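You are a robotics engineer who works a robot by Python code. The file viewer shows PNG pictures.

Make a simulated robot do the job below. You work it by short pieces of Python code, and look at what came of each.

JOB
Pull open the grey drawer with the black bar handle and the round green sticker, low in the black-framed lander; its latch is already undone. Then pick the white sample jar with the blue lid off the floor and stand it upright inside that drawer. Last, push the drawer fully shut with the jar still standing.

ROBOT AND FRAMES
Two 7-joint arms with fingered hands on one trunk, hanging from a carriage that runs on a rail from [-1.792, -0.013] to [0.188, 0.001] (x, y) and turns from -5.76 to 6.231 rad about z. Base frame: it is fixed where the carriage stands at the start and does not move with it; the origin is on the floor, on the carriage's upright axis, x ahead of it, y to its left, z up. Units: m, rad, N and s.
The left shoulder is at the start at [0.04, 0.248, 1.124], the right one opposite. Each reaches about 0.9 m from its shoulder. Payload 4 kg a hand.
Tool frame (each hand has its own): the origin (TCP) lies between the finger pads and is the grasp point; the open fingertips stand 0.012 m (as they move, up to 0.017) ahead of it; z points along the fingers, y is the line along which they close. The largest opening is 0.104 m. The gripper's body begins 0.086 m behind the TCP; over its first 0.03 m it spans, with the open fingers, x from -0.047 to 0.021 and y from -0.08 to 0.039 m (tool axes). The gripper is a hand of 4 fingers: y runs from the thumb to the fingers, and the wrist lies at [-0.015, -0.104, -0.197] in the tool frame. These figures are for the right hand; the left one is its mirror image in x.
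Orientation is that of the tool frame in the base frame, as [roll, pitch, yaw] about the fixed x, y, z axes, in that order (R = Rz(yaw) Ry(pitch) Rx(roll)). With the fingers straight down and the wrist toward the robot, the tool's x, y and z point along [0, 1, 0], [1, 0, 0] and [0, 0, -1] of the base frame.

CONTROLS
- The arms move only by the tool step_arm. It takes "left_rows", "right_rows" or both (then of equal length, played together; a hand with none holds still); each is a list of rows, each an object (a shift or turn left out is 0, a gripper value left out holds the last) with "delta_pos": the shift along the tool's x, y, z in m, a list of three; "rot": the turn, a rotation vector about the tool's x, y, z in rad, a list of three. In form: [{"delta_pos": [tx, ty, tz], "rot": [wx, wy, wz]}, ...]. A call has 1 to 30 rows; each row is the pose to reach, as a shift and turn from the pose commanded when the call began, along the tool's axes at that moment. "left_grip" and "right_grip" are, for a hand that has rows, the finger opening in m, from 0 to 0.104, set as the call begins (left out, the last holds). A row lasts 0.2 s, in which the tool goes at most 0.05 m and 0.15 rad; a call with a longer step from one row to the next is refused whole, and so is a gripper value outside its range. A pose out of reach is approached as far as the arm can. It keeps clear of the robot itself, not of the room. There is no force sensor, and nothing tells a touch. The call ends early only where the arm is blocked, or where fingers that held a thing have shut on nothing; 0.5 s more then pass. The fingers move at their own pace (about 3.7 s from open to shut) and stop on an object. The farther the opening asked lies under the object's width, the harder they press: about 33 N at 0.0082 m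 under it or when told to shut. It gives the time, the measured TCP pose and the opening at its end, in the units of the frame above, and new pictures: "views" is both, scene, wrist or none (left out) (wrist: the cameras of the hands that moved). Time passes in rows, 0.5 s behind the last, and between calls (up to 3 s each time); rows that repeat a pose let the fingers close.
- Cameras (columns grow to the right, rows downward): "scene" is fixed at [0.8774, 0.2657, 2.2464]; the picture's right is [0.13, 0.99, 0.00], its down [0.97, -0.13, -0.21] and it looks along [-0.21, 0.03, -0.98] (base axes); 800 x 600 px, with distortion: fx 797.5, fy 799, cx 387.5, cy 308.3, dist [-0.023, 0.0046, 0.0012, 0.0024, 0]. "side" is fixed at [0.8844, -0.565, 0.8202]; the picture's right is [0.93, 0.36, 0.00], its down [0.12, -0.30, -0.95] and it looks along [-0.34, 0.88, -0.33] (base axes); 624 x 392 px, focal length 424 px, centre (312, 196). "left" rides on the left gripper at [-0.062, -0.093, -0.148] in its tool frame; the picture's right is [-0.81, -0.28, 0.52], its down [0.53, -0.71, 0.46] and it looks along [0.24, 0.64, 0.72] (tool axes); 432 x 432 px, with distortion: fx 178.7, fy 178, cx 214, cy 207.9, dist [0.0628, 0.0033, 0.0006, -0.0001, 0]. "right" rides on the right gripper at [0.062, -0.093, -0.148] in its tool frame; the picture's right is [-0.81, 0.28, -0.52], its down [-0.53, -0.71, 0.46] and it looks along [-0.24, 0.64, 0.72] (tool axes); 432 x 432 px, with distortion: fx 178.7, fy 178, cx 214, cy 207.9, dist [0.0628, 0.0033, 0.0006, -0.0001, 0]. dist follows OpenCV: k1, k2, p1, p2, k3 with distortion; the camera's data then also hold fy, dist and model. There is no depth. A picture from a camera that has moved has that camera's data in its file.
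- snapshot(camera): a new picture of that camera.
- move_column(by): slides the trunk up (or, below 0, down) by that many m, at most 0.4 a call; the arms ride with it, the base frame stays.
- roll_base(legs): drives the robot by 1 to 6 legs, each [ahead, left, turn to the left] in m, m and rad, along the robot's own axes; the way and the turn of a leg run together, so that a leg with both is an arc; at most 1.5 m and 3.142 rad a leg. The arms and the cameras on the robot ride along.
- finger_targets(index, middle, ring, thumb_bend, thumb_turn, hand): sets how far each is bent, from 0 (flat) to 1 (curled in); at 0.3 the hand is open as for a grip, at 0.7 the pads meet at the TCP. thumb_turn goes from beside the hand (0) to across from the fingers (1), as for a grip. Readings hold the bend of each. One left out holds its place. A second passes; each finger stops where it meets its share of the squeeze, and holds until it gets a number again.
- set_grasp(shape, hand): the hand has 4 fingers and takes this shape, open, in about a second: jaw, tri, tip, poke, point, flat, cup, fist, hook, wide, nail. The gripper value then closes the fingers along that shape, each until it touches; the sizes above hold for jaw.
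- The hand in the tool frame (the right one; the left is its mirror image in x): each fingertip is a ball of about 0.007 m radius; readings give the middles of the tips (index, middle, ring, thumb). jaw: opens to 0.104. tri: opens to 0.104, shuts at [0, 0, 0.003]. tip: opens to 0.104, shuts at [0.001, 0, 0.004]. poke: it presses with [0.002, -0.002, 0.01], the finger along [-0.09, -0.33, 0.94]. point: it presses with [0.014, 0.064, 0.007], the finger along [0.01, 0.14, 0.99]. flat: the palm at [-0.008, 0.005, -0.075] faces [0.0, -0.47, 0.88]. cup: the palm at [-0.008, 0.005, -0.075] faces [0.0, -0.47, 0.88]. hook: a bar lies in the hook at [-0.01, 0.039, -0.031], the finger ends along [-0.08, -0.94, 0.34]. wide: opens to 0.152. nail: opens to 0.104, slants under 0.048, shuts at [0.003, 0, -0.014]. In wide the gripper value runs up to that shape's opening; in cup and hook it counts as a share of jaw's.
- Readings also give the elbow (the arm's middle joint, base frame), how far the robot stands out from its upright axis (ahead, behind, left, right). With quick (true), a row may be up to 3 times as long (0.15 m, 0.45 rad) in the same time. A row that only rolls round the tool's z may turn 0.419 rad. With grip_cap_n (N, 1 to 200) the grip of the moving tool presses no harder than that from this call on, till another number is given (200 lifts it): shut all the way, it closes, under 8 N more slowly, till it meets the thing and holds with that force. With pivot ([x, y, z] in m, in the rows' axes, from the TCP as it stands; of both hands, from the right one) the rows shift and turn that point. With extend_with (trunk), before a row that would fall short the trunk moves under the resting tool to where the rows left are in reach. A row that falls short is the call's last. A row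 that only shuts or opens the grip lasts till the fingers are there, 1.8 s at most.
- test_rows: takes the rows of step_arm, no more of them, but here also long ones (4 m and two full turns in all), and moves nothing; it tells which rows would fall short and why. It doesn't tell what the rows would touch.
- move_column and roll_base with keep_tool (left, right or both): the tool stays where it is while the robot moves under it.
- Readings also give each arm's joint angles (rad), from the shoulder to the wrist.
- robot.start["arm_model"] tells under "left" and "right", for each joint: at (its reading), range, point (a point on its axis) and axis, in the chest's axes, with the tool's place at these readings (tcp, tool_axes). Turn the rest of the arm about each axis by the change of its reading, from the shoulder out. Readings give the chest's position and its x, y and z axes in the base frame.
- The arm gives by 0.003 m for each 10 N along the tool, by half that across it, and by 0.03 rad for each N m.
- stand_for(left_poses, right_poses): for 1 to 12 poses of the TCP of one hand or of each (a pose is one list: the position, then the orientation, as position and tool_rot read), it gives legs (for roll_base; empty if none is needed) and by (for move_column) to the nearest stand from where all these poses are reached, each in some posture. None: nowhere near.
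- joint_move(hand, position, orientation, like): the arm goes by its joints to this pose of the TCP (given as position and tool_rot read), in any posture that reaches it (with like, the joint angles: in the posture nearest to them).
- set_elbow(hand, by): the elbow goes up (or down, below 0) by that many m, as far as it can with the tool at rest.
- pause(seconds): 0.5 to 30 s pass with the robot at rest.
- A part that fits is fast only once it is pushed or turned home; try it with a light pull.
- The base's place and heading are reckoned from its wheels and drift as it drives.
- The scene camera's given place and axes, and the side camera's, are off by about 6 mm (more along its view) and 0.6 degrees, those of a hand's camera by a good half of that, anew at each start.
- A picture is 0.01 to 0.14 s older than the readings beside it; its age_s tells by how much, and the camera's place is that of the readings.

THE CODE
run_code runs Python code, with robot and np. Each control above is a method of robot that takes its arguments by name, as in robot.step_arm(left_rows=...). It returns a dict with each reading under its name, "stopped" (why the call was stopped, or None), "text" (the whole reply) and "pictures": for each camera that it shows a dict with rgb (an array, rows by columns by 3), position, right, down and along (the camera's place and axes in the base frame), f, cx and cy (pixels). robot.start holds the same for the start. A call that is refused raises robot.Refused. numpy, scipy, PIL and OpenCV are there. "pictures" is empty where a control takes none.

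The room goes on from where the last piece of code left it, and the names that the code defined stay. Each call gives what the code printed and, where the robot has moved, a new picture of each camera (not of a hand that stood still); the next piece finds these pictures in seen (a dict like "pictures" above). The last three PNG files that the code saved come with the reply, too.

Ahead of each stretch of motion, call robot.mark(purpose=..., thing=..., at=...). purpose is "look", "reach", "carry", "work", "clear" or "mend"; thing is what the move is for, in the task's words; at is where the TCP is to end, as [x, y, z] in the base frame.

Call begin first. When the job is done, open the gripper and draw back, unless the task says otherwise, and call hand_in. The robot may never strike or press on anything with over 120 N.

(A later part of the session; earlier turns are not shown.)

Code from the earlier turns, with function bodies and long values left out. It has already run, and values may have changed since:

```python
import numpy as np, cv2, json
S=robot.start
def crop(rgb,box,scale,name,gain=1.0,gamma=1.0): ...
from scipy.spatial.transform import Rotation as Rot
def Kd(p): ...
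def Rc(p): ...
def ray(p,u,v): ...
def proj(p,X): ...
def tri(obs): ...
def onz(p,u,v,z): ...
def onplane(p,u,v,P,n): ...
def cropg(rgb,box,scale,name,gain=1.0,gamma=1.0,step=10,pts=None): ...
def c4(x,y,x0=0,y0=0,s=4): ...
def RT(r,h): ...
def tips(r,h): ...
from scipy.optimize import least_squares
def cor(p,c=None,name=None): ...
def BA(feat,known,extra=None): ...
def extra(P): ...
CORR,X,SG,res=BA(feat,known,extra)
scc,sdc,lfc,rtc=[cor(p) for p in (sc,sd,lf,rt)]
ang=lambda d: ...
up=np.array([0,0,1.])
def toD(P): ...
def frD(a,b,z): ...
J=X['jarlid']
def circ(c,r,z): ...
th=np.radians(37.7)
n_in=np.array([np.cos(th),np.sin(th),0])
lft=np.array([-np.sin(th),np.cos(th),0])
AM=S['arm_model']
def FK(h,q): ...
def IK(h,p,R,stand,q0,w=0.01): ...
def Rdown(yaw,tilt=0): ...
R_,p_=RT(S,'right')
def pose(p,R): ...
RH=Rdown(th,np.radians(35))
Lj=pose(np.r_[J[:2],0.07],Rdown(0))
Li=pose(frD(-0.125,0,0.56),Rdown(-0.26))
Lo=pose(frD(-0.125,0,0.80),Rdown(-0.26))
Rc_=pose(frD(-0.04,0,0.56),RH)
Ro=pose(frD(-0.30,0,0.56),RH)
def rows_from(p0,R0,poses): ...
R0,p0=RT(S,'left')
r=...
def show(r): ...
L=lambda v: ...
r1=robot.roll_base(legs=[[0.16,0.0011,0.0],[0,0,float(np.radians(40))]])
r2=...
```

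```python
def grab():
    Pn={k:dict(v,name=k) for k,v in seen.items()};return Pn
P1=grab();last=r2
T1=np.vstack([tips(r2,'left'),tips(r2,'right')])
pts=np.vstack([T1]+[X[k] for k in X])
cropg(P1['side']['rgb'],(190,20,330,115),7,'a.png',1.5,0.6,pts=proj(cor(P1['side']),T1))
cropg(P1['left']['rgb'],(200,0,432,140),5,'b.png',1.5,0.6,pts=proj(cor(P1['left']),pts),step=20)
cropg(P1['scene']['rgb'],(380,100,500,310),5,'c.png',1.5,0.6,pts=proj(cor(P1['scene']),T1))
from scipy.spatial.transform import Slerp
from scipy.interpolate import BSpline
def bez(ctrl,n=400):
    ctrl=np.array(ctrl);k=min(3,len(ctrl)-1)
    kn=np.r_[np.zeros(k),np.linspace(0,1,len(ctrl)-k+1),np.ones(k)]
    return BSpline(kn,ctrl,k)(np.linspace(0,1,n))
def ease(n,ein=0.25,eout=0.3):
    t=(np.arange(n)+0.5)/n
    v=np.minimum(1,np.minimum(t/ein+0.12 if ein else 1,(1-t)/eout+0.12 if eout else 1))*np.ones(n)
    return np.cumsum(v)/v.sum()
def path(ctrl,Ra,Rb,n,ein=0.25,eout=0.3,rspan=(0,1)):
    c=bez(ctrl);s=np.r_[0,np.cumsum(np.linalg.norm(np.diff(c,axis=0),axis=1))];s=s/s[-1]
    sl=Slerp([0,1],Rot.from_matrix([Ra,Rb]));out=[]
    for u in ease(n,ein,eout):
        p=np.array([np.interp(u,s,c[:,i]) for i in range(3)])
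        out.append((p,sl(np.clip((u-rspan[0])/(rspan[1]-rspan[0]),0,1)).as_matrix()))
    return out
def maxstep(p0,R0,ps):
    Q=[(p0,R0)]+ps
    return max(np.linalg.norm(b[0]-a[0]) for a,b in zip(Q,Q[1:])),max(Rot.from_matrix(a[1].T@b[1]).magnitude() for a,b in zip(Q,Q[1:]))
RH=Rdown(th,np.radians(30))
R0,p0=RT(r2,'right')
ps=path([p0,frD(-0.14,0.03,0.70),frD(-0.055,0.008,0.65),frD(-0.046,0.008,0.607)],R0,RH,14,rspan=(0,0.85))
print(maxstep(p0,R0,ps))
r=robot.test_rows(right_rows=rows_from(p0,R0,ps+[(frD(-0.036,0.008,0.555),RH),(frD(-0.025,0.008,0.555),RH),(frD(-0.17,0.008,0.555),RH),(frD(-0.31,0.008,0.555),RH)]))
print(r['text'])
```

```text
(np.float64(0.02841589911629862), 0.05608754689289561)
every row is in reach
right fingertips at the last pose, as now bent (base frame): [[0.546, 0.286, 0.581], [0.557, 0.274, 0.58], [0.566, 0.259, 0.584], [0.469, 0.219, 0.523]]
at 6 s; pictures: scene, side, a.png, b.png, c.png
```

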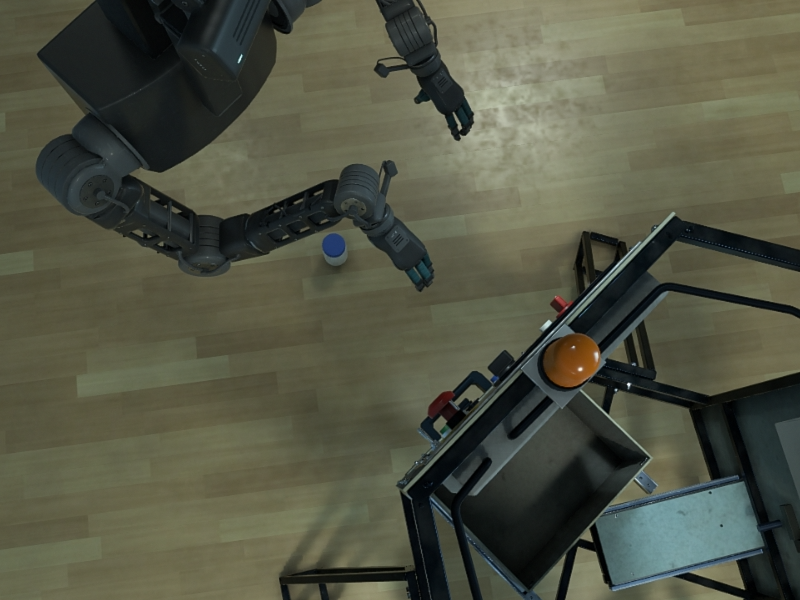

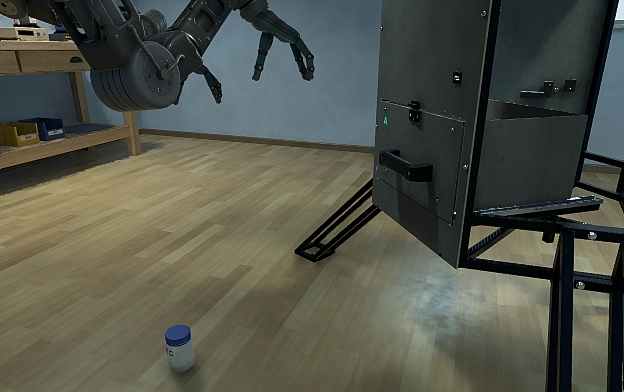

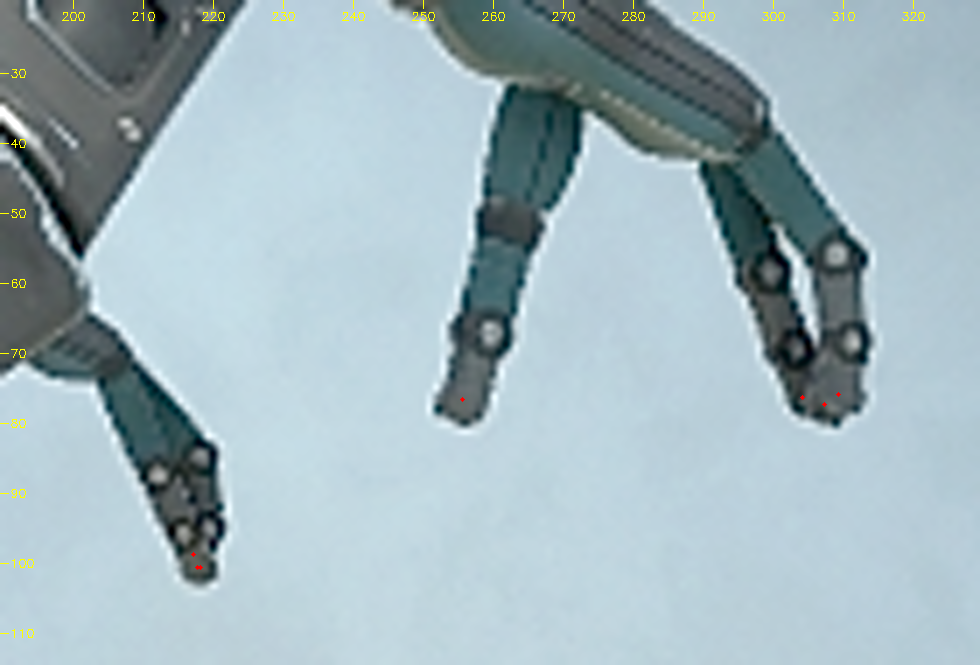

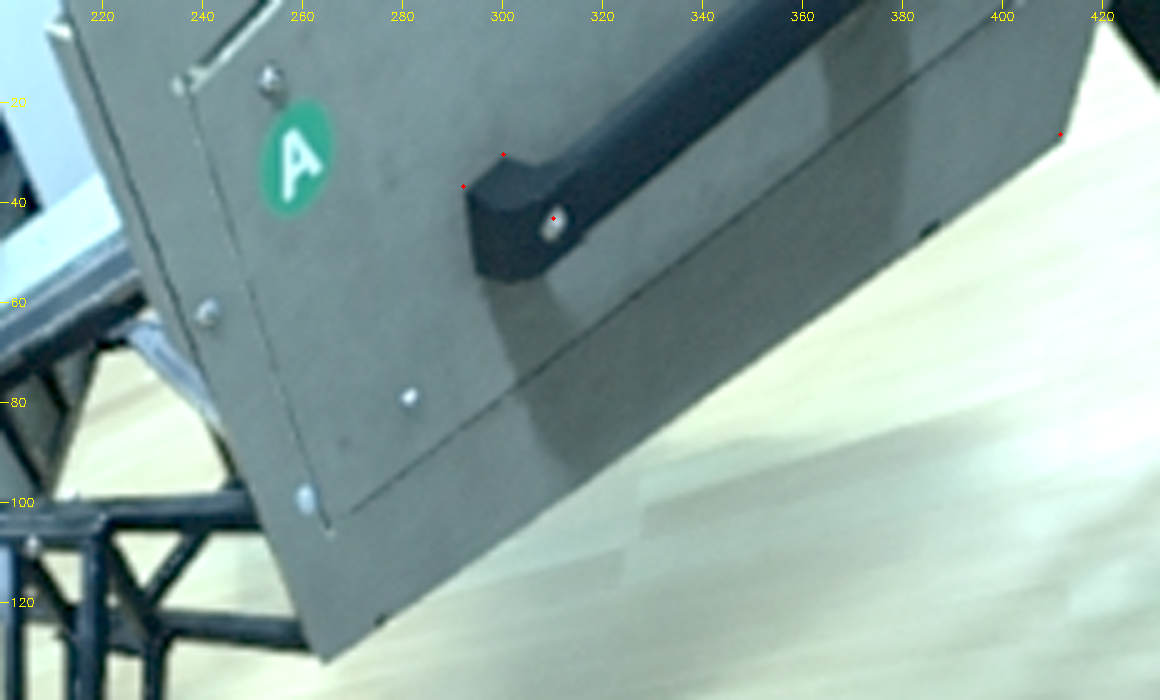

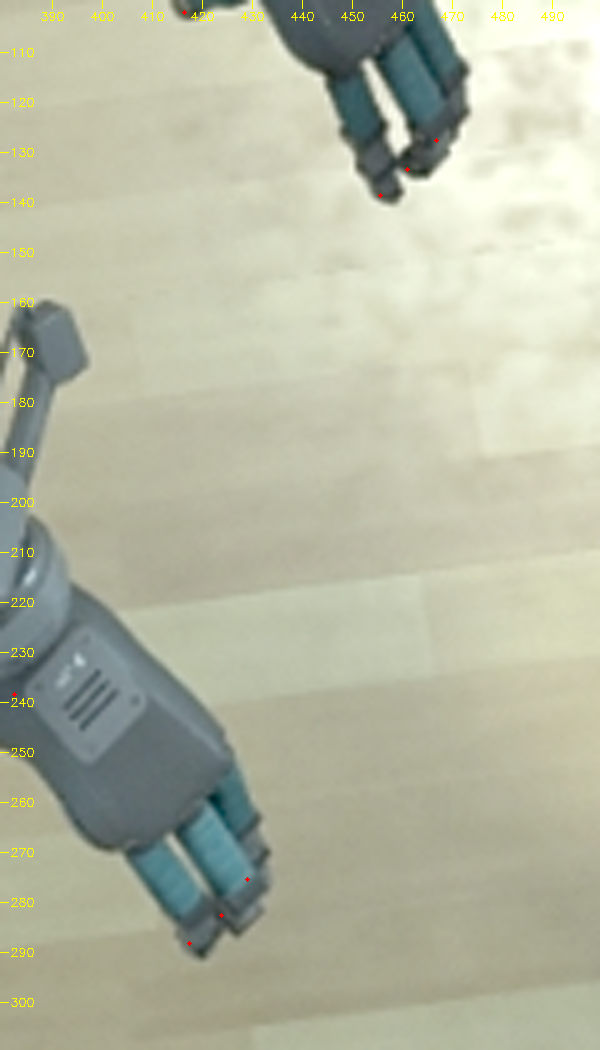

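```python
CMD={'left':RT(r2,'left')[::-1],'right':RT(r2,'right')[::-1]}
def move(left=None,right=None,test=False,**kw):
    global last
    args=dict(kw)
    for h,ps in(('left',left),('right',right)):
        if ps: args[h+'_rows']=rows_from(*CMD[h],ps)
    if test: return robot.test_rows(**{k:v for k,v in args.items() if k.endswith('rows')})
    r=robot.step_arm(**args);last=r
    for h,ps in(('left',left),('right',right)):
        if ps:
            R,p=RT(r,h)
            e=p-ps[-1][0]
            print(h,'err D',np.array([e@n_in,e@lft,e[2]]),'rot err',Rot.from_matrix(ps[-1][1].T@R).as_rotvec())
            CMD[h]=ps[-1] if (r['stopped'] is None and 'out of reach' not in r['text']) else (p,R)
    show(r)
    for ln in r['text'].split('\n'):
        if not any(ln.startswith(k) for k in ('t:','left_','right_','trunk travel','robot x','stands out','chest')): print('>>',ln)
    return r
p0,R0=CMD['right']
ps=path([p0,frD(-0.16,0.035,0.68),frD(-0.078,0.008,0.622),frD(-0.047,0.008,0.594)],R0,RH,14,rspan=(0,0.85))
print(maxstep(p0,R0,ps))
robot.mark(purpose='reach',thing='black bar handle of the grey drawer',at=L(frD(-0.04,0.008,0.557)))
r=move(right=ps,right_grip=0.038)
print(r['right_fingertips'],toD(tips(r,'right')))
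```

```text
(np.float64(0.028418931701348803), 0.05608754689289561)
right err D [ 0.0008 -0.0005  0.    ] rot err [-0.004   0.0005  0.0012]
stopped None t 8.8
left [0.1416 0.4597 0.6776] D [-0.4708  0.3982  0.6776] [3.142, 0.0, 2.271] w 0.1035 q [-1.134, 0.787, 0.476, 2.503, 0.445, -0.827, 0.534] elbD [-0.9066  0.5086  0.952 ]
right [0.7165 0.4102 0.594 ] D [-0.0462  0.0075  0.594 ] [2.614, -0.001, 2.228] w 0.0388 q [0.546, 0.094, -0.869, 1.052, -0.702, -0.716, 1.389] elbD [-0.5005 -0.2225  0.8008]
[0.1578, 0.0022, 0.698] [0.1572, 0.0018, 1.0706] [0.7653, 0.6436, -0.0001] [-0.193, 0.57] [0.731, 0.224, 0.569, 0.338]
>> right joints allow a turn about the tool's z of: [1.047, -2.094]
[[0.0061, 0.026, 0.0044], [-0.0115, 0.0259, 0.0033], [-0.0271, 0.0275, 0.0002], [0.0007, -0.0269, 0.0038]] [[-0.0215  0.0136  0.6033]
 [-0.0221 -0.004   0.6042]
 [-0.0223 -0.0196  0.6076]
 [-0.0675  0.0082  0.5772]]
at 9 s; pictures: scene, right, side
```

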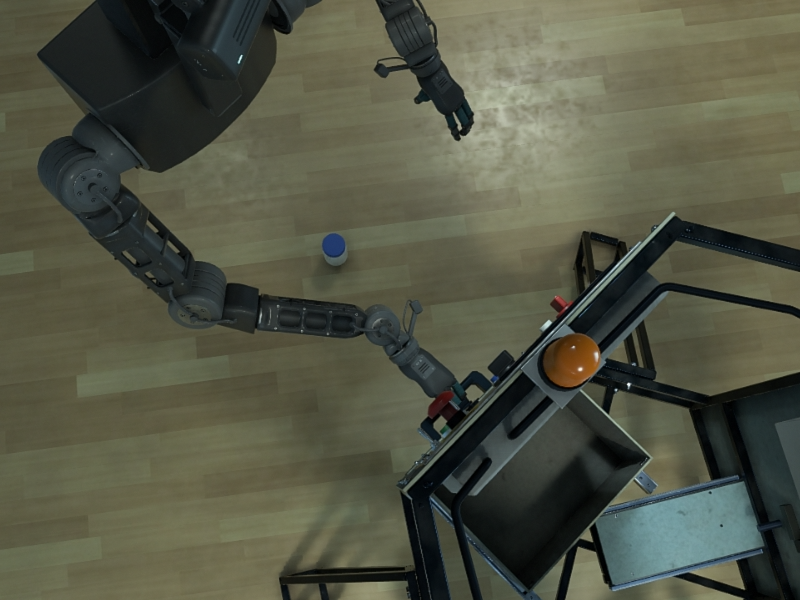

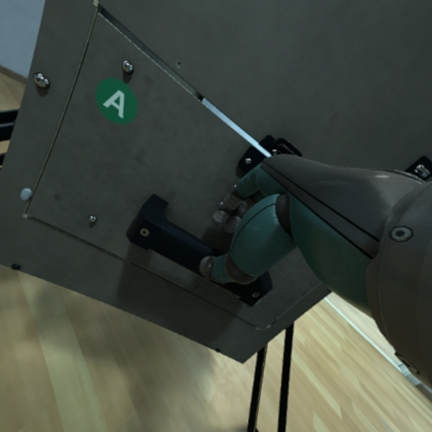

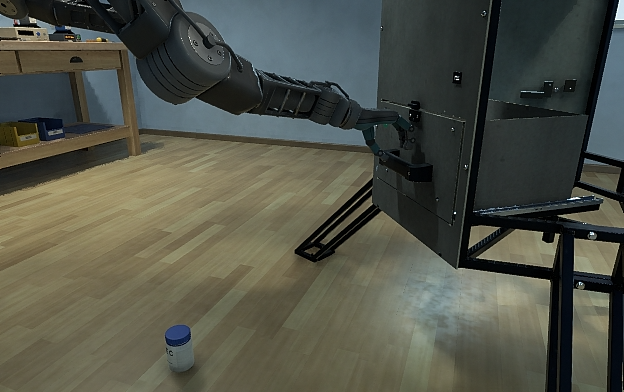

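```python
P2=grab();T2=tips(last,'right');r_2=last
pts=np.vstack([T2]+[X[k] for k in X])
cropg(P2['side']['rgb'],(350,95,450,190),10,'a.png',2.0,0.55,pts=proj(cor(P2['side']),pts))
cropg(P2['right']['rgb'],(110,130,300,320),5,'b.png',2.0,0.55,pts=proj(cor(P2['right']),pts),step=20)
cropg(P2['scene']['rgb'],(405,355,510,455),9,'c.png',1.8,0.55,pts=proj(cor(P2['scene']),pts))
```

```text
at 9 s; pictures: a.png, b.png, c.png
```

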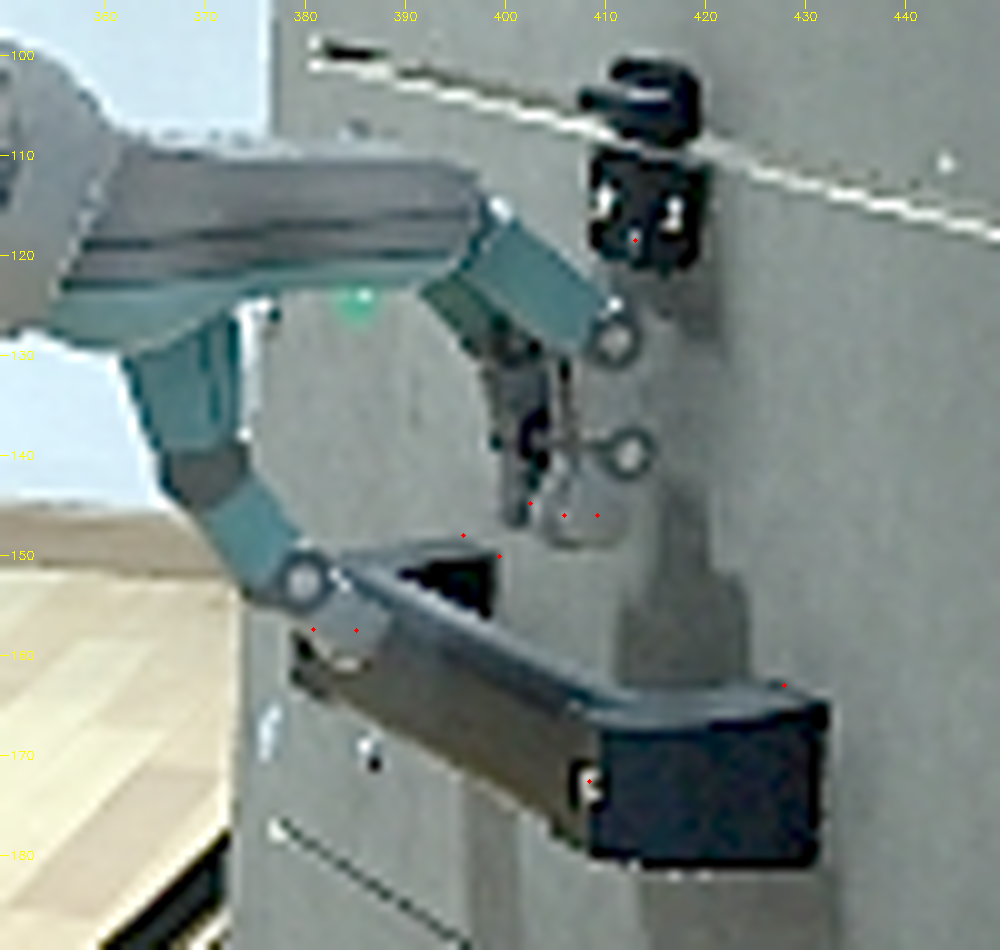

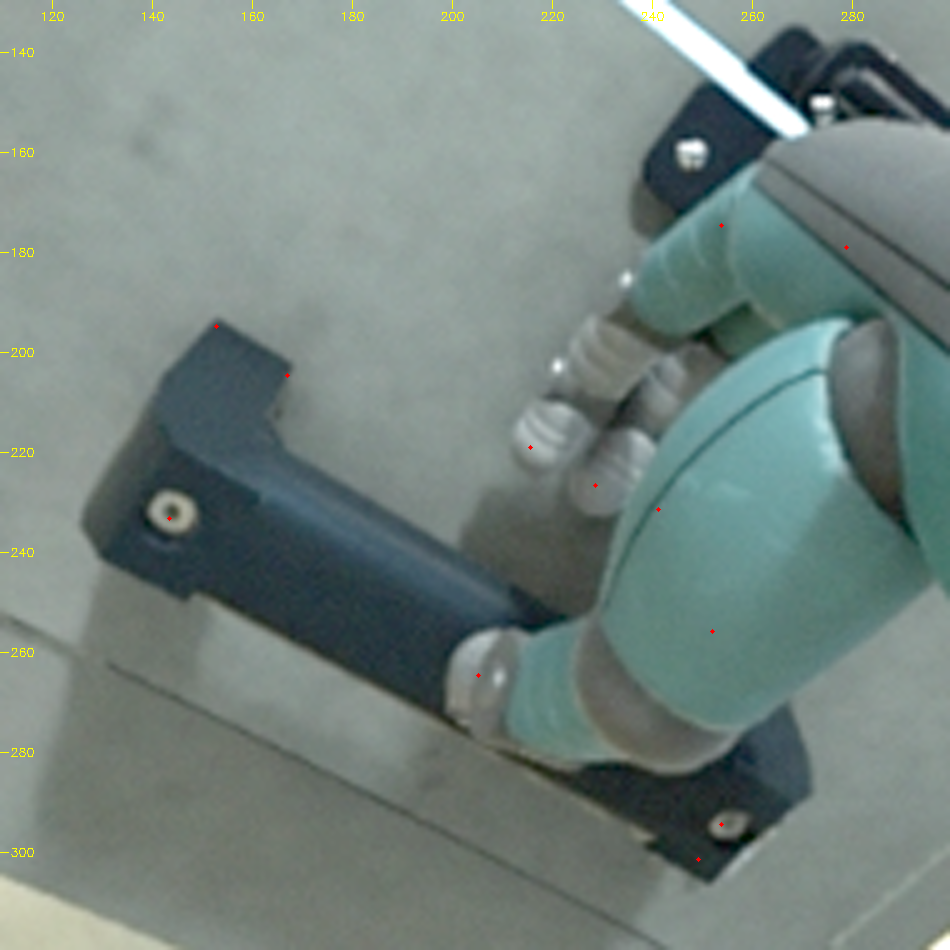

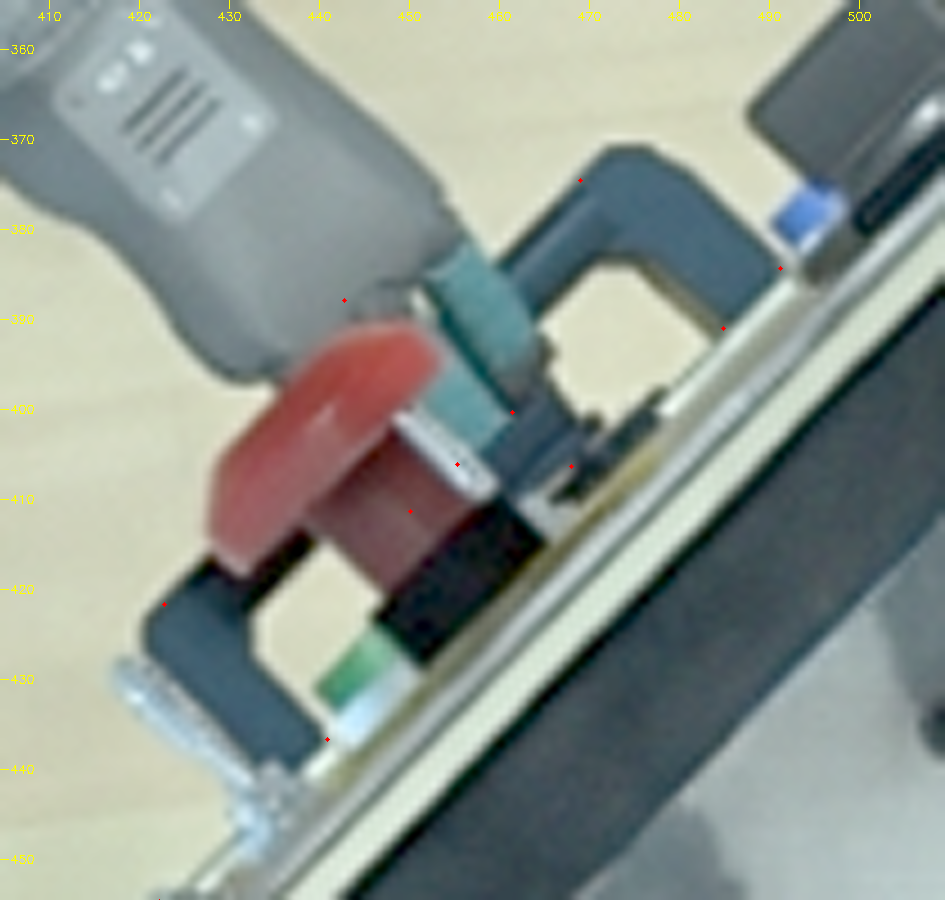

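```python
p0,R0=CMD['right']
G=frD(-0.042,0.008,0.5595)
ps=path([p0,frD(-0.042,0.008,0.585),frD(-0.042,0.008,0.575),G],R0,RH,5,ein=0.2,eout=0.4)
r=move(right=ps)
if r['stopped'] is None:
    r=move(right=[(G,RH)],right_grip=0.0)
    print(r['right_bend'],r['right_fingertips'],toD(tips(r,'right')))
```

```text
right err D [ 0.0011  0.0001 -0.0015] rot err [-0.004  -0.0013  0.0002]
stopped None t 10.1
left [0.1416 0.4599 0.6776] D [-0.4706  0.3984  0.6776] [3.142, 0.0, 2.271] w 0.1035 q [-1.134, 0.787, 0.476, 2.503, 0.445, -0.827, 0.534] elbD [-0.9066  0.5086  0.952 ]
right [0.7203 0.4139 0.558 ] D [-0.0409  0.0081  0.558 ] [2.614, 0.001, 2.228] w 0.0388 q [0.576, 0.03, -0.876, 0.853, -0.84, -0.634, 1.55] elbD [-0.4948 -0.1978  0.811 ]
[0.1578, 0.0021, 0.698] [0.1572, 0.0019, 1.0706] [0.7653, 0.6436, 0.0] [-0.193, 0.57] [0.736, 0.224, 0.569, 0.319]
>> right joints allow a turn about the tool's z of: [0.698, -1.745]
right err D [ 0.001   0.0006 -0.0008] rot err [ 0.005  -0.0001 -0.0038]
stopped None t 12.3
left [0.1416 0.4599 0.6777] D [-0.4706  0.3984  0.6777] [3.142, 0.0, 2.271] w 0.1035 q [-1.134, 0.787, 0.476, 2.503, 0.447, -0.827, 0.534] elbD [-0.9066  0.5086  0.952 ]
right [0.7199 0.4143 0.5587] D [-0.041   0.0086  0.5587] [2.623, 0.002, 2.232] w 0.0133 q [0.578, 0.028, -0.874, 0.852, -0.824, -0.628, 1.534] elbD [-0.4968 -0.1962  0.8123]
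[0.1578, 0.0022, 0.698] [0.1572, 0.002, 1.0706] [0.7653, 0.6437, 0.0001] [-0.193, 0.57] [0.73, 0.224, 0.569, 0.319]
>> right joints allow a turn about the tool's z of: [0.698, -1.745]
[0.66, 0.65, 0.64, 0.62, 1.0] [[0.0045, 0.0128, 0.0041], [-0.0113, 0.0145, 0.0039], [-0.0279, 0.0163, -0.0001], [-0.0005, -0.0163, 0.0029]] [[-0.0278  0.0132  0.5615]
 [-0.0264 -0.0026  0.5625]
 [-0.0268 -0.0192  0.5669]
 [-0.0537  0.0081  0.5481]]
at 12 s; pictures: scene, right, side
```

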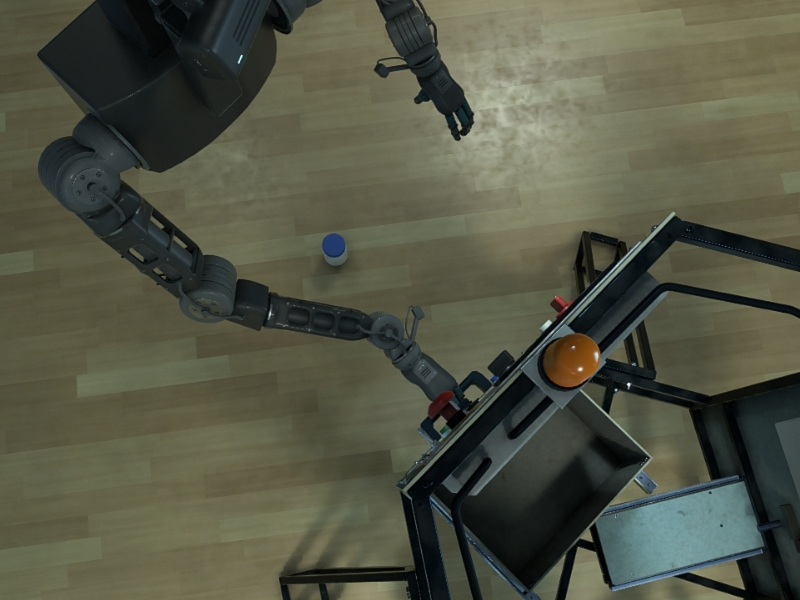

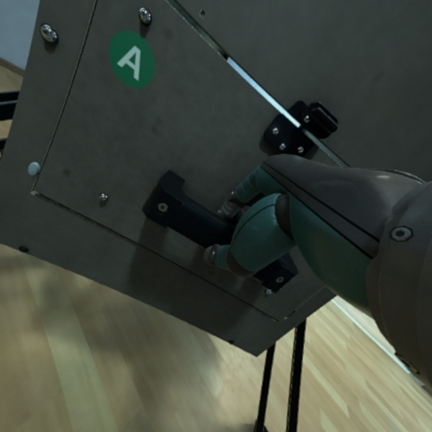

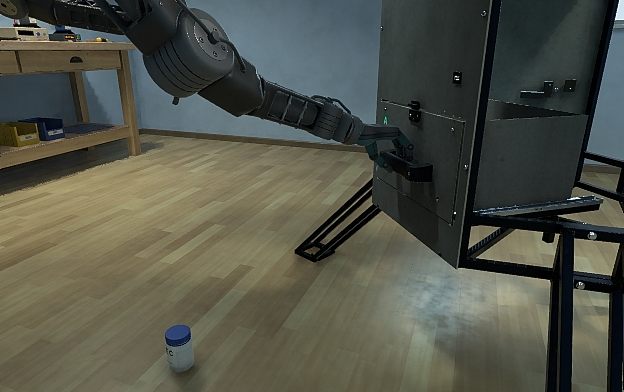

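```python
P3=grab();r_3=last
robot.mark(purpose='work',thing='grey drawer, pulled open by its handle',at=L(G-0.24*n_in))
ps=path([G,G-0.17*n_in],RH,RH,13,ein=0.4,eout=0.2)
print(maxstep(G,RH,ps))
r=move(right=ps)
print(r['right_bend'],r['right_fingertips'],toD(tips(r,'right')))
```

```text
(np.float64(0.016977798263808967), 3.623444773310082e-17)
right err D [0.0015 0.0002 0.0004] rot err [ 0.006   0.0002 -0.0024]
stopped None t 15.4
left [0.141  0.4612 0.6788] D [-0.4703  0.3998  0.6788] [3.142, 0.0, 2.271] w 0.1035 q [-1.134, 0.787, 0.476, 2.501, 0.445, -0.827, 0.534] elbD [-0.9066  0.5086  0.952 ]
right [0.586  0.3103 0.5599] D [-0.2105  0.0082  0.5599] [2.624, 0.001, 2.231] w 0.0134 q [0.182, 0.264, -0.948, 1.52, -0.867, -0.925, 1.449] elbD [-0.6103 -0.2783  0.7611]
[0.1578, 0.0022, 0.698] [0.1573, 0.0025, 1.0708] [0.7653, 0.6436, 0.0004] [-0.193, 0.57] [0.561, 0.224, 0.569, 0.387]
>> right joints allow a turn about the tool's z of: [1.047, -1.92]
[0.65, 0.65, 0.63, 0.62, 1.0] [[0.0056, 0.0131, 0.0039], [-0.0113, 0.0145, 0.0039], [-0.0279, 0.0163, -0.0001], [-0.0005, -0.0163, 0.0029]] [[-0.1972  0.0139  0.563 ]
 [-0.196  -0.003   0.5637]
 [-0.1963 -0.0196  0.5681]
 [-0.2232  0.0077  0.5493]]
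at 15 s; pictures: scene, right, side
```

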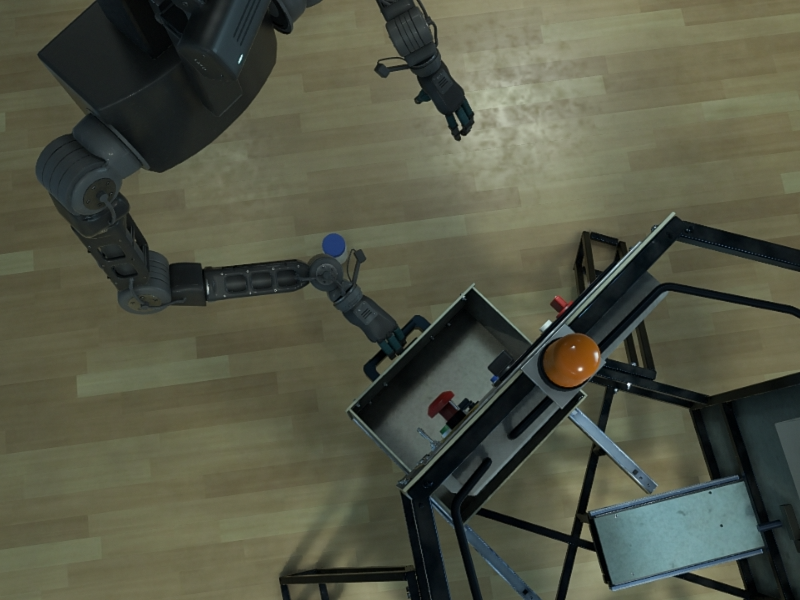

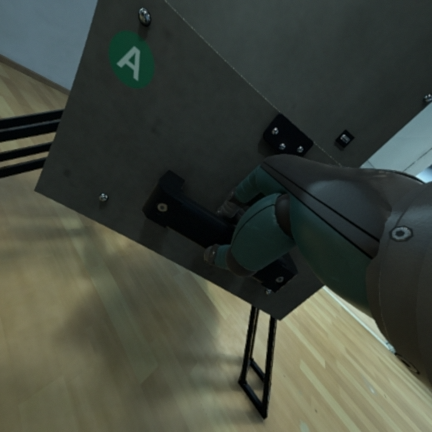

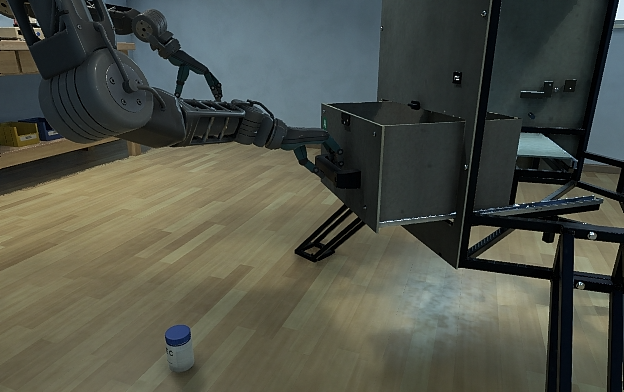

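```python
def free(r,tol=0.004):
    e=np.array(r['right_position'])-CMD['right'][0]
    return r['stopped'] is None and abs(e@n_in)<tol and r['right_fingertips'][1][1]<0.017
r=move(right=path([G-0.17*n_in,G-0.208*n_in],RH,RH,4,ein=0,eout=0.3))
print(r['right_fingertips'])
if free(r):
    r=move(right=path([G-0.208*n_in,G-0.242*n_in],RH,RH,4,ein=0,eout=0.4))
    print(r['right_fingertips'],free(r))
```

```text
right err D [ 0.002   0.0013 -0.001 ] rot err [ 0.004   0.0002 -0.0024]
stopped None t 16.6
left [0.1412 0.4607 0.6787] D [-0.4705  0.3993  0.6787] [3.142, 0.0, 2.271] w 0.1035 q [-1.136, 0.787, 0.478, 2.503, 0.447, -0.827, 0.534] elbD [-0.9066  0.5086  0.952 ]
right [0.5557 0.2882 0.5585] D [-0.248   0.0093  0.5585] [2.622, 0.001, 2.231] w 0.0128 q [0.113, 0.3, -0.977, 1.611, -0.911, -0.981, 1.464] elbD [-0.6293 -0.2896  0.7559]
[0.1578, 0.0022, 0.698] [0.1578, 0.0028, 1.0707] [0.7653, 0.6437, 0.0003] [-0.193, 0.57] [0.524, 0.224, 0.569, 0.397]
>> right joints allow a turn about the tool's z of: [1.047, -2.094]
[[0.0075, 0.0131, 0.004], [-0.0113, 0.0145, 0.0039], [-0.0263, 0.0165, -0.0008], [0.0014, -0.016, 0.0024]]
right err D [ 0.0035  0.0011 -0.0014] rot err [ 0.006  -0.0011 -0.002 ]
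stopped None t 17.7
left [0.1415 0.4607 0.6787] D [-0.4702  0.3991  0.6787] [3.142, 0.0, 2.271] w 0.1035 q [-1.136, 0.787, 0.478, 2.503, 0.447, -0.827, 0.534] elbD [-0.9066  0.5086  0.952 ]
right [0.5301 0.2682 0.5581] D [-0.2805  0.0091  0.5581] [2.624, 0.002, 2.23] w 0.0128 q [0.045, 0.325, -0.995, 1.681, -0.96, -1.016, 1.477] elbD [-0.6555 -0.2977  0.759 ]
[0.1578, 0.0022, 0.698] [0.158, 0.0028, 1.0707] [0.7653, 0.6437, 0.0005] [-0.193, 0.57] [0.49, 0.224, 0.569, 0.403]
>> right joints allow a turn about the tool's z of: [1.047, -2.094]
[[0.0075, 0.0131, 0.004], [-0.0113, 0.0145, 0.0039], [-0.0263, 0.0165, -0.0008], [0.0014, -0.016, 0.0024]] True
at 18 s; pictures: scene, right, side
```

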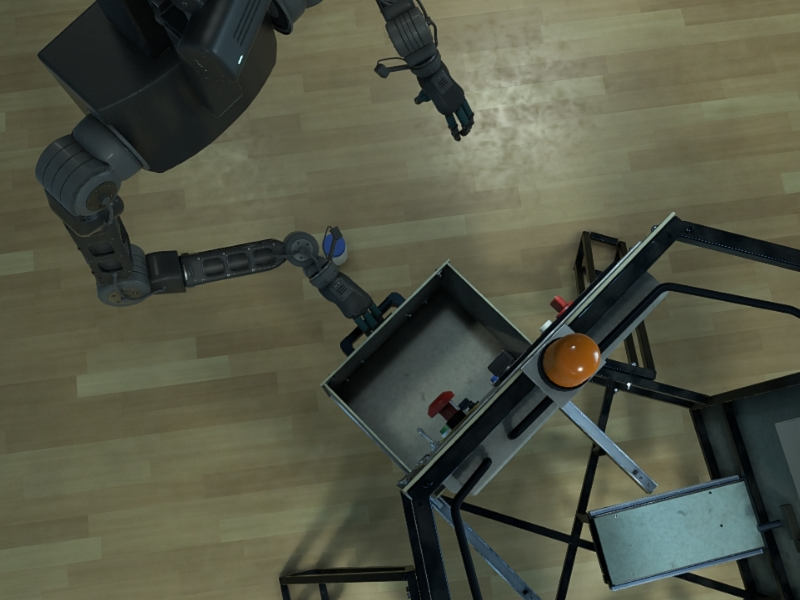

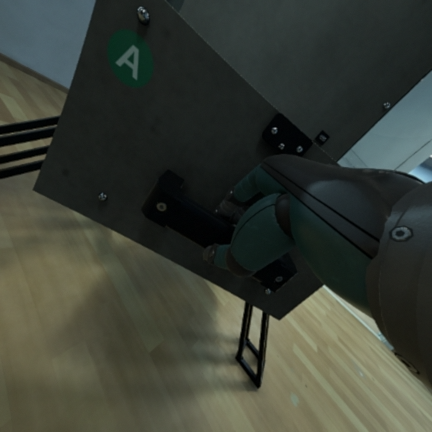

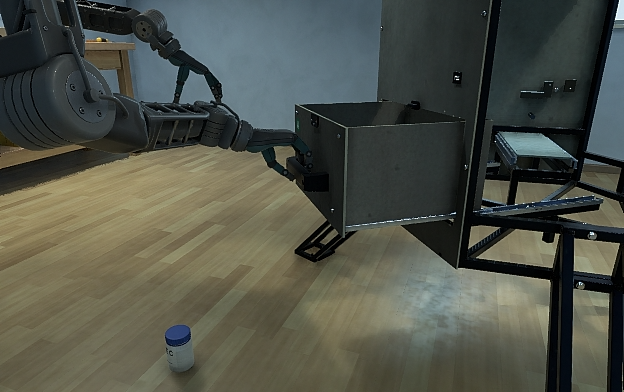

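```python
P4=grab();r_4=last
for rr,pic,lst in [(r2,P1['side'],[('IP',(259.6,66.8),-0.008),('MP',(262.5,51),0),('tip',(255.5,76.6),0),('in1',(263.5,62),0),('in2',(267,52),0),('PIPi',(299.4,58.3),0.006)]),
                   (r_2,P2['side'],[('IP',(380,152.6),-0.008),('MP',(369.8,142.5),0),('tip',(384.7,157.7),0),('in1',(378,147.5),0),('in2',(374.5,139.5),0)])]:
    R_,p_=RT(rr,'right')
    for nm,uv,xx in lst: print(nm,R_.T@(onplane(cor(pic),*uv,p_+R_[:,0]*xx,R_[:,0])-p_))
cropg(P4['side']['rgb'],(280,85,500,250),5,'a.png',2.0,0.55,step=20)
cropg(P4['scene']['rgb'],(310,245,550,490),4,'b.png',2.0,0.55,step=20)
```

```text
IP [-0.008  -0.0508 -0.0199]
MP [-0.     -0.0412 -0.0529]
tip [-0.     -0.0593  0.0013]
in1 [-0.     -0.0398 -0.0297]
in2 [ 0.     -0.0311 -0.0508]
PIPi [ 0.006   0.0459 -0.0368]
IP [-0.008  -0.0349 -0.0183]
MP [ 0.     -0.0431 -0.05  ]
tip [-0.     -0.0282  0.0032]
in1 [-0.     -0.0314 -0.0282]
in2 [ 0.     -0.0302 -0.0497]
at 18 s; pictures: a.png, b.png
```

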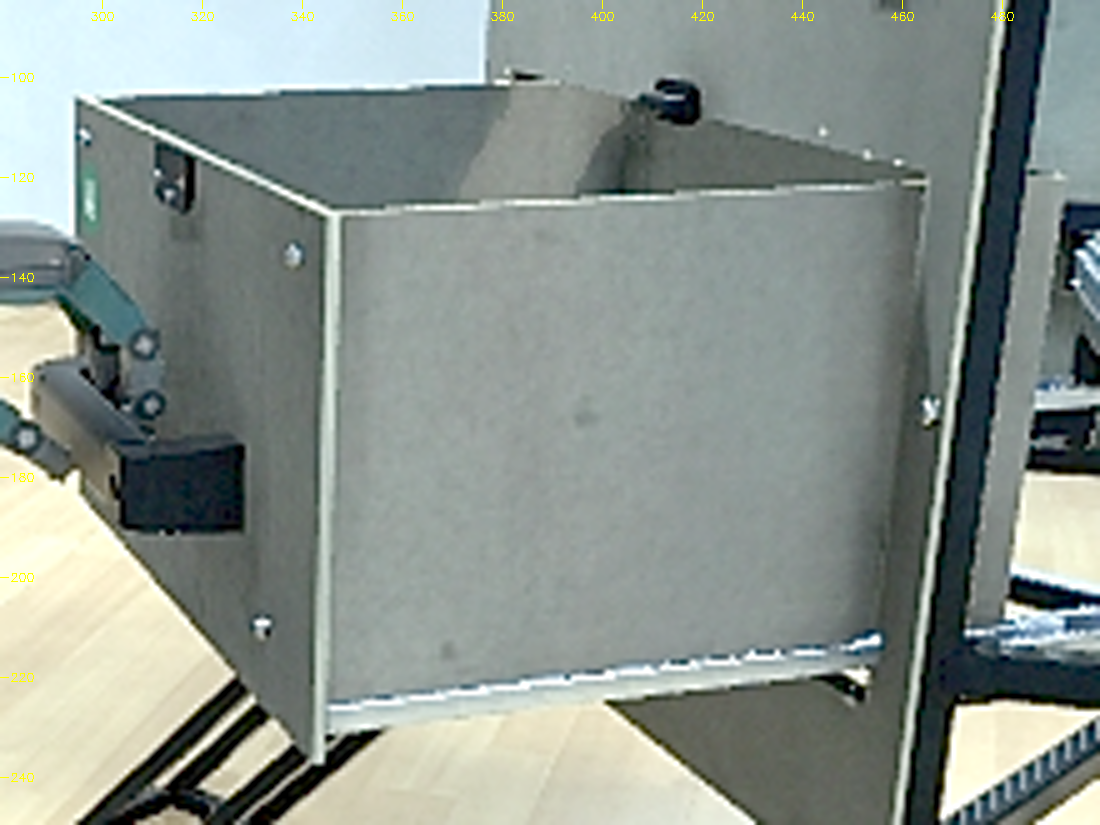

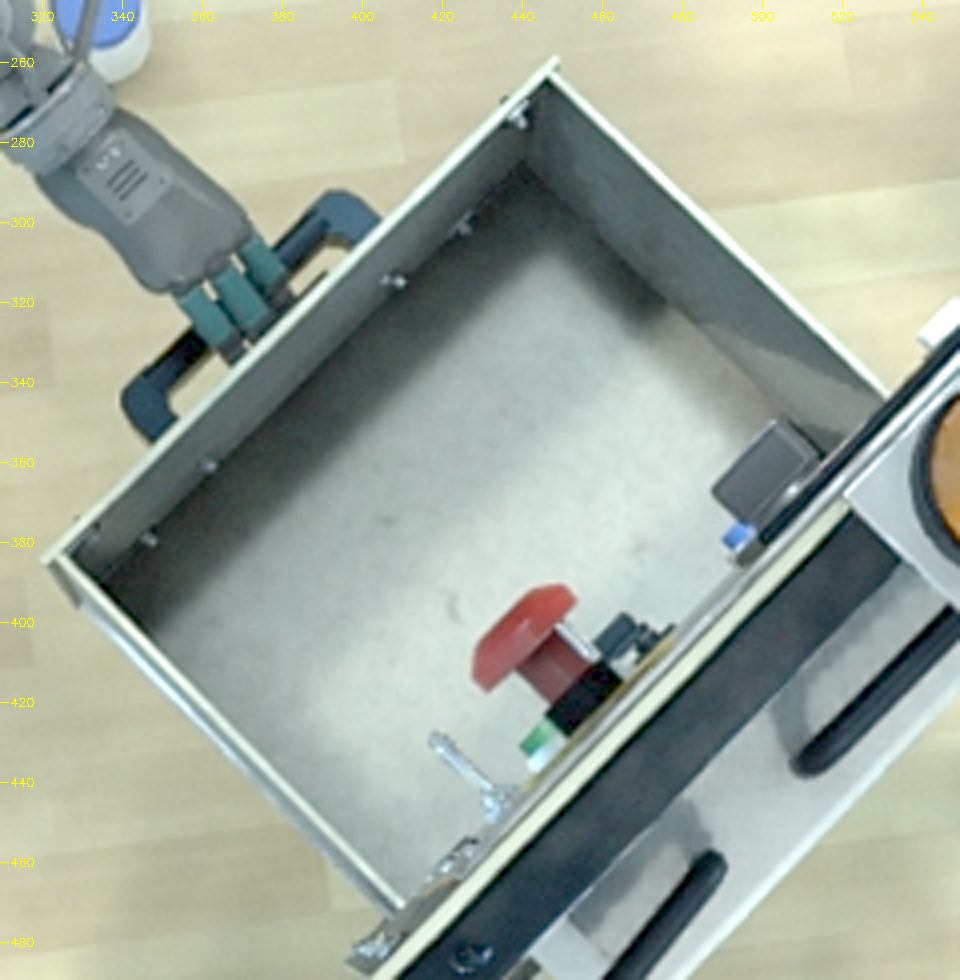

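```python
sd4,sc4=cor(P4['side']),cor(P4['scene'])
for uv in [(345.5,231.5),(345.5,225.3),(343.5,237.5),(346,126.7),(455,216.5),(455,211)]:
    print(uv,toD(onplane(sd4,*uv,frD(0,-0.173,0),lft)))
print('corner TR',toD(tri([(sd4,345,127),(sc4,320.5,384.5)])[0]),'TL',toD(tri([(sd4,294.5,103.5),(sc4,447.7,258.5)])[0]))
Ct=onz(sc4,446.5,263.7,0.6875);print('inner top',toD(Ct))
for z in(0.48,0.49,0.5): print(toD(onz(sc4,440.5,286,z)),toD(onz(sc4,422.5,396.5,z))-toD(onz(scc,502.8,476.3,z)))
JG=np.r_[J[:2],0.072]
robot.mark(purpose='reach',thing='white sample jar with the blue lid',at=L(JG))
r=robot.move_column(by=-0.168,keep_tool='right');last=r
show(r);print([l for l in r['text'].split('\n') if 'reach' in l],r['right_fingertips'])
```

```text
(345.5, 231.5) [-0.2326 -0.173   0.4872]
(345.5, 225.3) [-0.2329 -0.173   0.5001]
(343.5, 237.5) [-0.2363 -0.173   0.475 ]
(346, 126.7) [-0.2374 -0.173   0.6891]
(455, 216.5) [ 0.0091 -0.173   0.4903]
(455, 211) [ 0.0075 -0.173   0.5027]
corner TR [-0.2383 -0.1708  0.6882] TL [-0.2389  0.1901  0.686 ]
inner top [-0.2333  0.1803  0.6875]
[-0.2362  0.1842  0.48  ] [-0.2442  0.0007  0.    ]
[-0.2349  0.182   0.49  ] [-0.2428  0.0007  0.    ]
[-0.2336  0.1798  0.5   ] [-0.2415  0.0006  0.    ]
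stopped None t 20.6
left [0.1412 0.4607 0.5106] D [-0.4705  0.3993  0.5106] [3.142, 0.0, 2.271] w 0.1035 q [-1.14, 0.785, 0.48, 2.505, 0.447, -0.826, 0.534] elbD [-0.9049  0.5081  0.7857]
right [0.5299 0.2666 0.5583] D [-0.2816  0.008   0.5583] [2.625, 0.003, 2.232] w 0.0122 q [0.099, 0.353, -0.937, 2.143, -0.703, -1.295, 1.058] elbD [-0.6355 -0.3083  0.5917]
[0.1578, 0.0022, 0.698] [0.1585, 0.0021, 0.9028] [0.7653, 0.6437, 0.0007] [-0.025, 0.738] [0.49, 0.224, 0.569, 0.41]
[] [[0.0054, 0.0132, 0.0035], [-0.012, 0.0136, 0.0044], [-0.0268, 0.0162, 0.001], [-0.0001, -0.0154, 0.0017]]
at 21 s; pictures: scene, left, side
```

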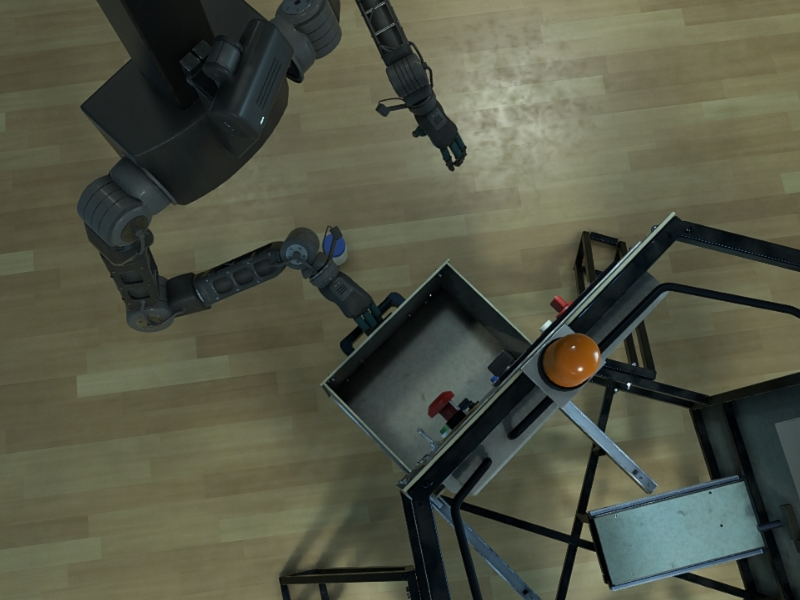

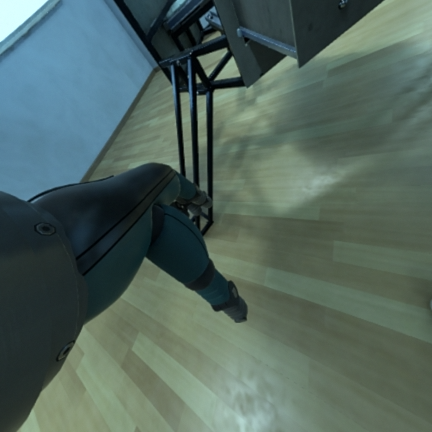

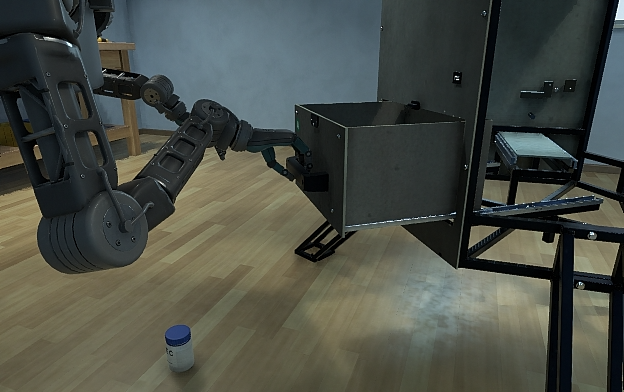

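```python
CMD['left']=RT(last,'left')[::-1];CMD['right']=RT(last,'right')[::-1]
RJ=Rdown(np.radians(10))
JG=np.r_[J[:2],0.072]-0.007*RJ[:,0]
p0,R0=CMD['left']
ps=path([p0,np.array([0.18,0.33,0.33]),JG+[0,0.005,0.15],JG+[0,0,0.065]],R0,RJ,16,rspan=(0,0.85))
print(maxstep(p0,R0,ps))
t=move(left=ps+[(JG,RJ),(JG-[0,0,0.008],RJ)],test=True);print(t['text'])
if 'every row is in reach' in t['text']:
    robot.mark(purpose='reach',thing='white sample jar with the blue lid',at=L(JG))
    r=move(left=ps,left_grip=0.1)
```

```text
(np.float64(0.037684495861796355), 0.048978592041343756)
every row is in reach
left fingertips at the last pose, as now bent (base frame): [[0.27, 0.186, 0.061], [0.268, 0.203, 0.06], [0.266, 0.22, 0.064], [0.154, 0.172, 0.062]]
left err D [ 0.0003  0.0001 -0.0017] rot err [0.0016 0.005  0.0023]
stopped None t 25.0
left [0.2122 0.1823 0.1353] D [-0.5845  0.1356  0.1353] [-3.14, -0.005, 1.743] w 0.0977 q [-0.56, 0.141, -0.412, 1.299, -0.257, -0.093, 0.108] elbD [-0.8572  0.2998  0.6145]
right [0.5295 0.2666 0.5583] D [-0.2819  0.0082  0.5583] [2.625, 0.003, 2.232] w 0.0128 q [0.099, 0.353, -0.937, 2.143, -0.705, -1.295, 1.058] elbD [-0.6355 -0.3083  0.5917]
[0.1579, 0.0022, 0.698] [0.1584, 0.002, 0.9031] [0.7653, 0.6437, 0.0006] [-0.025, 0.738] [0.49, 0.189, 0.353, 0.41]
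>> left joints allow a turn about the tool's z of: [1.571, -0.175]
at 25 s; pictures: scene, left, side
```

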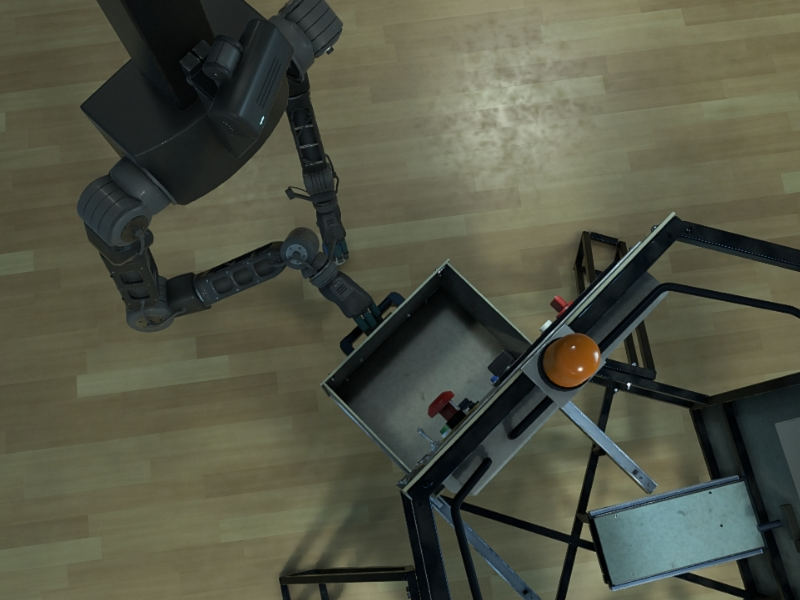

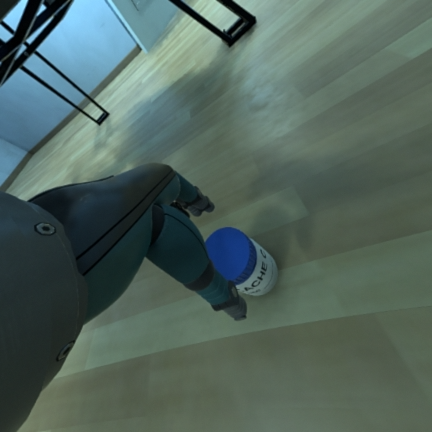

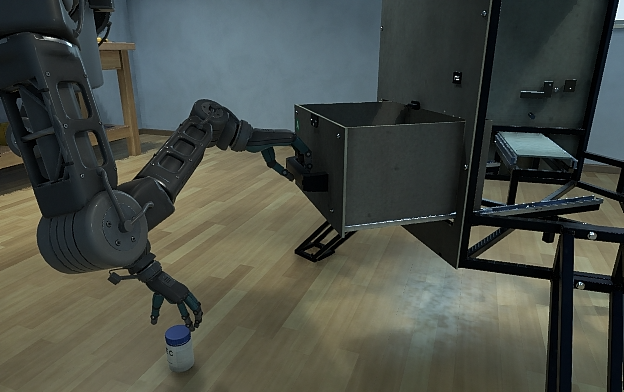

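```python
P5=grab();r_5=last;T5=tips(last,'left')
a=np.linspace(0,2*np.pi,40)
pts=np.vstack([circ(J,0.032,J[2]),circ(J,0.032,J[2]-0.018),circ(J,0.034,0.002),T5])
cropg(P5['left']['rgb'],(180,190,300,330),7,'a.png',1.6,0.6,pts=proj(cor(P5['left']),pts))
cropg(P5['side']['rgb'],(135,285,225,382),9,'b.png',1.6,0.6,pts=proj(cor(P5['side']),pts))
```

```text
at 25 s; pictures: a.png, b.png
```

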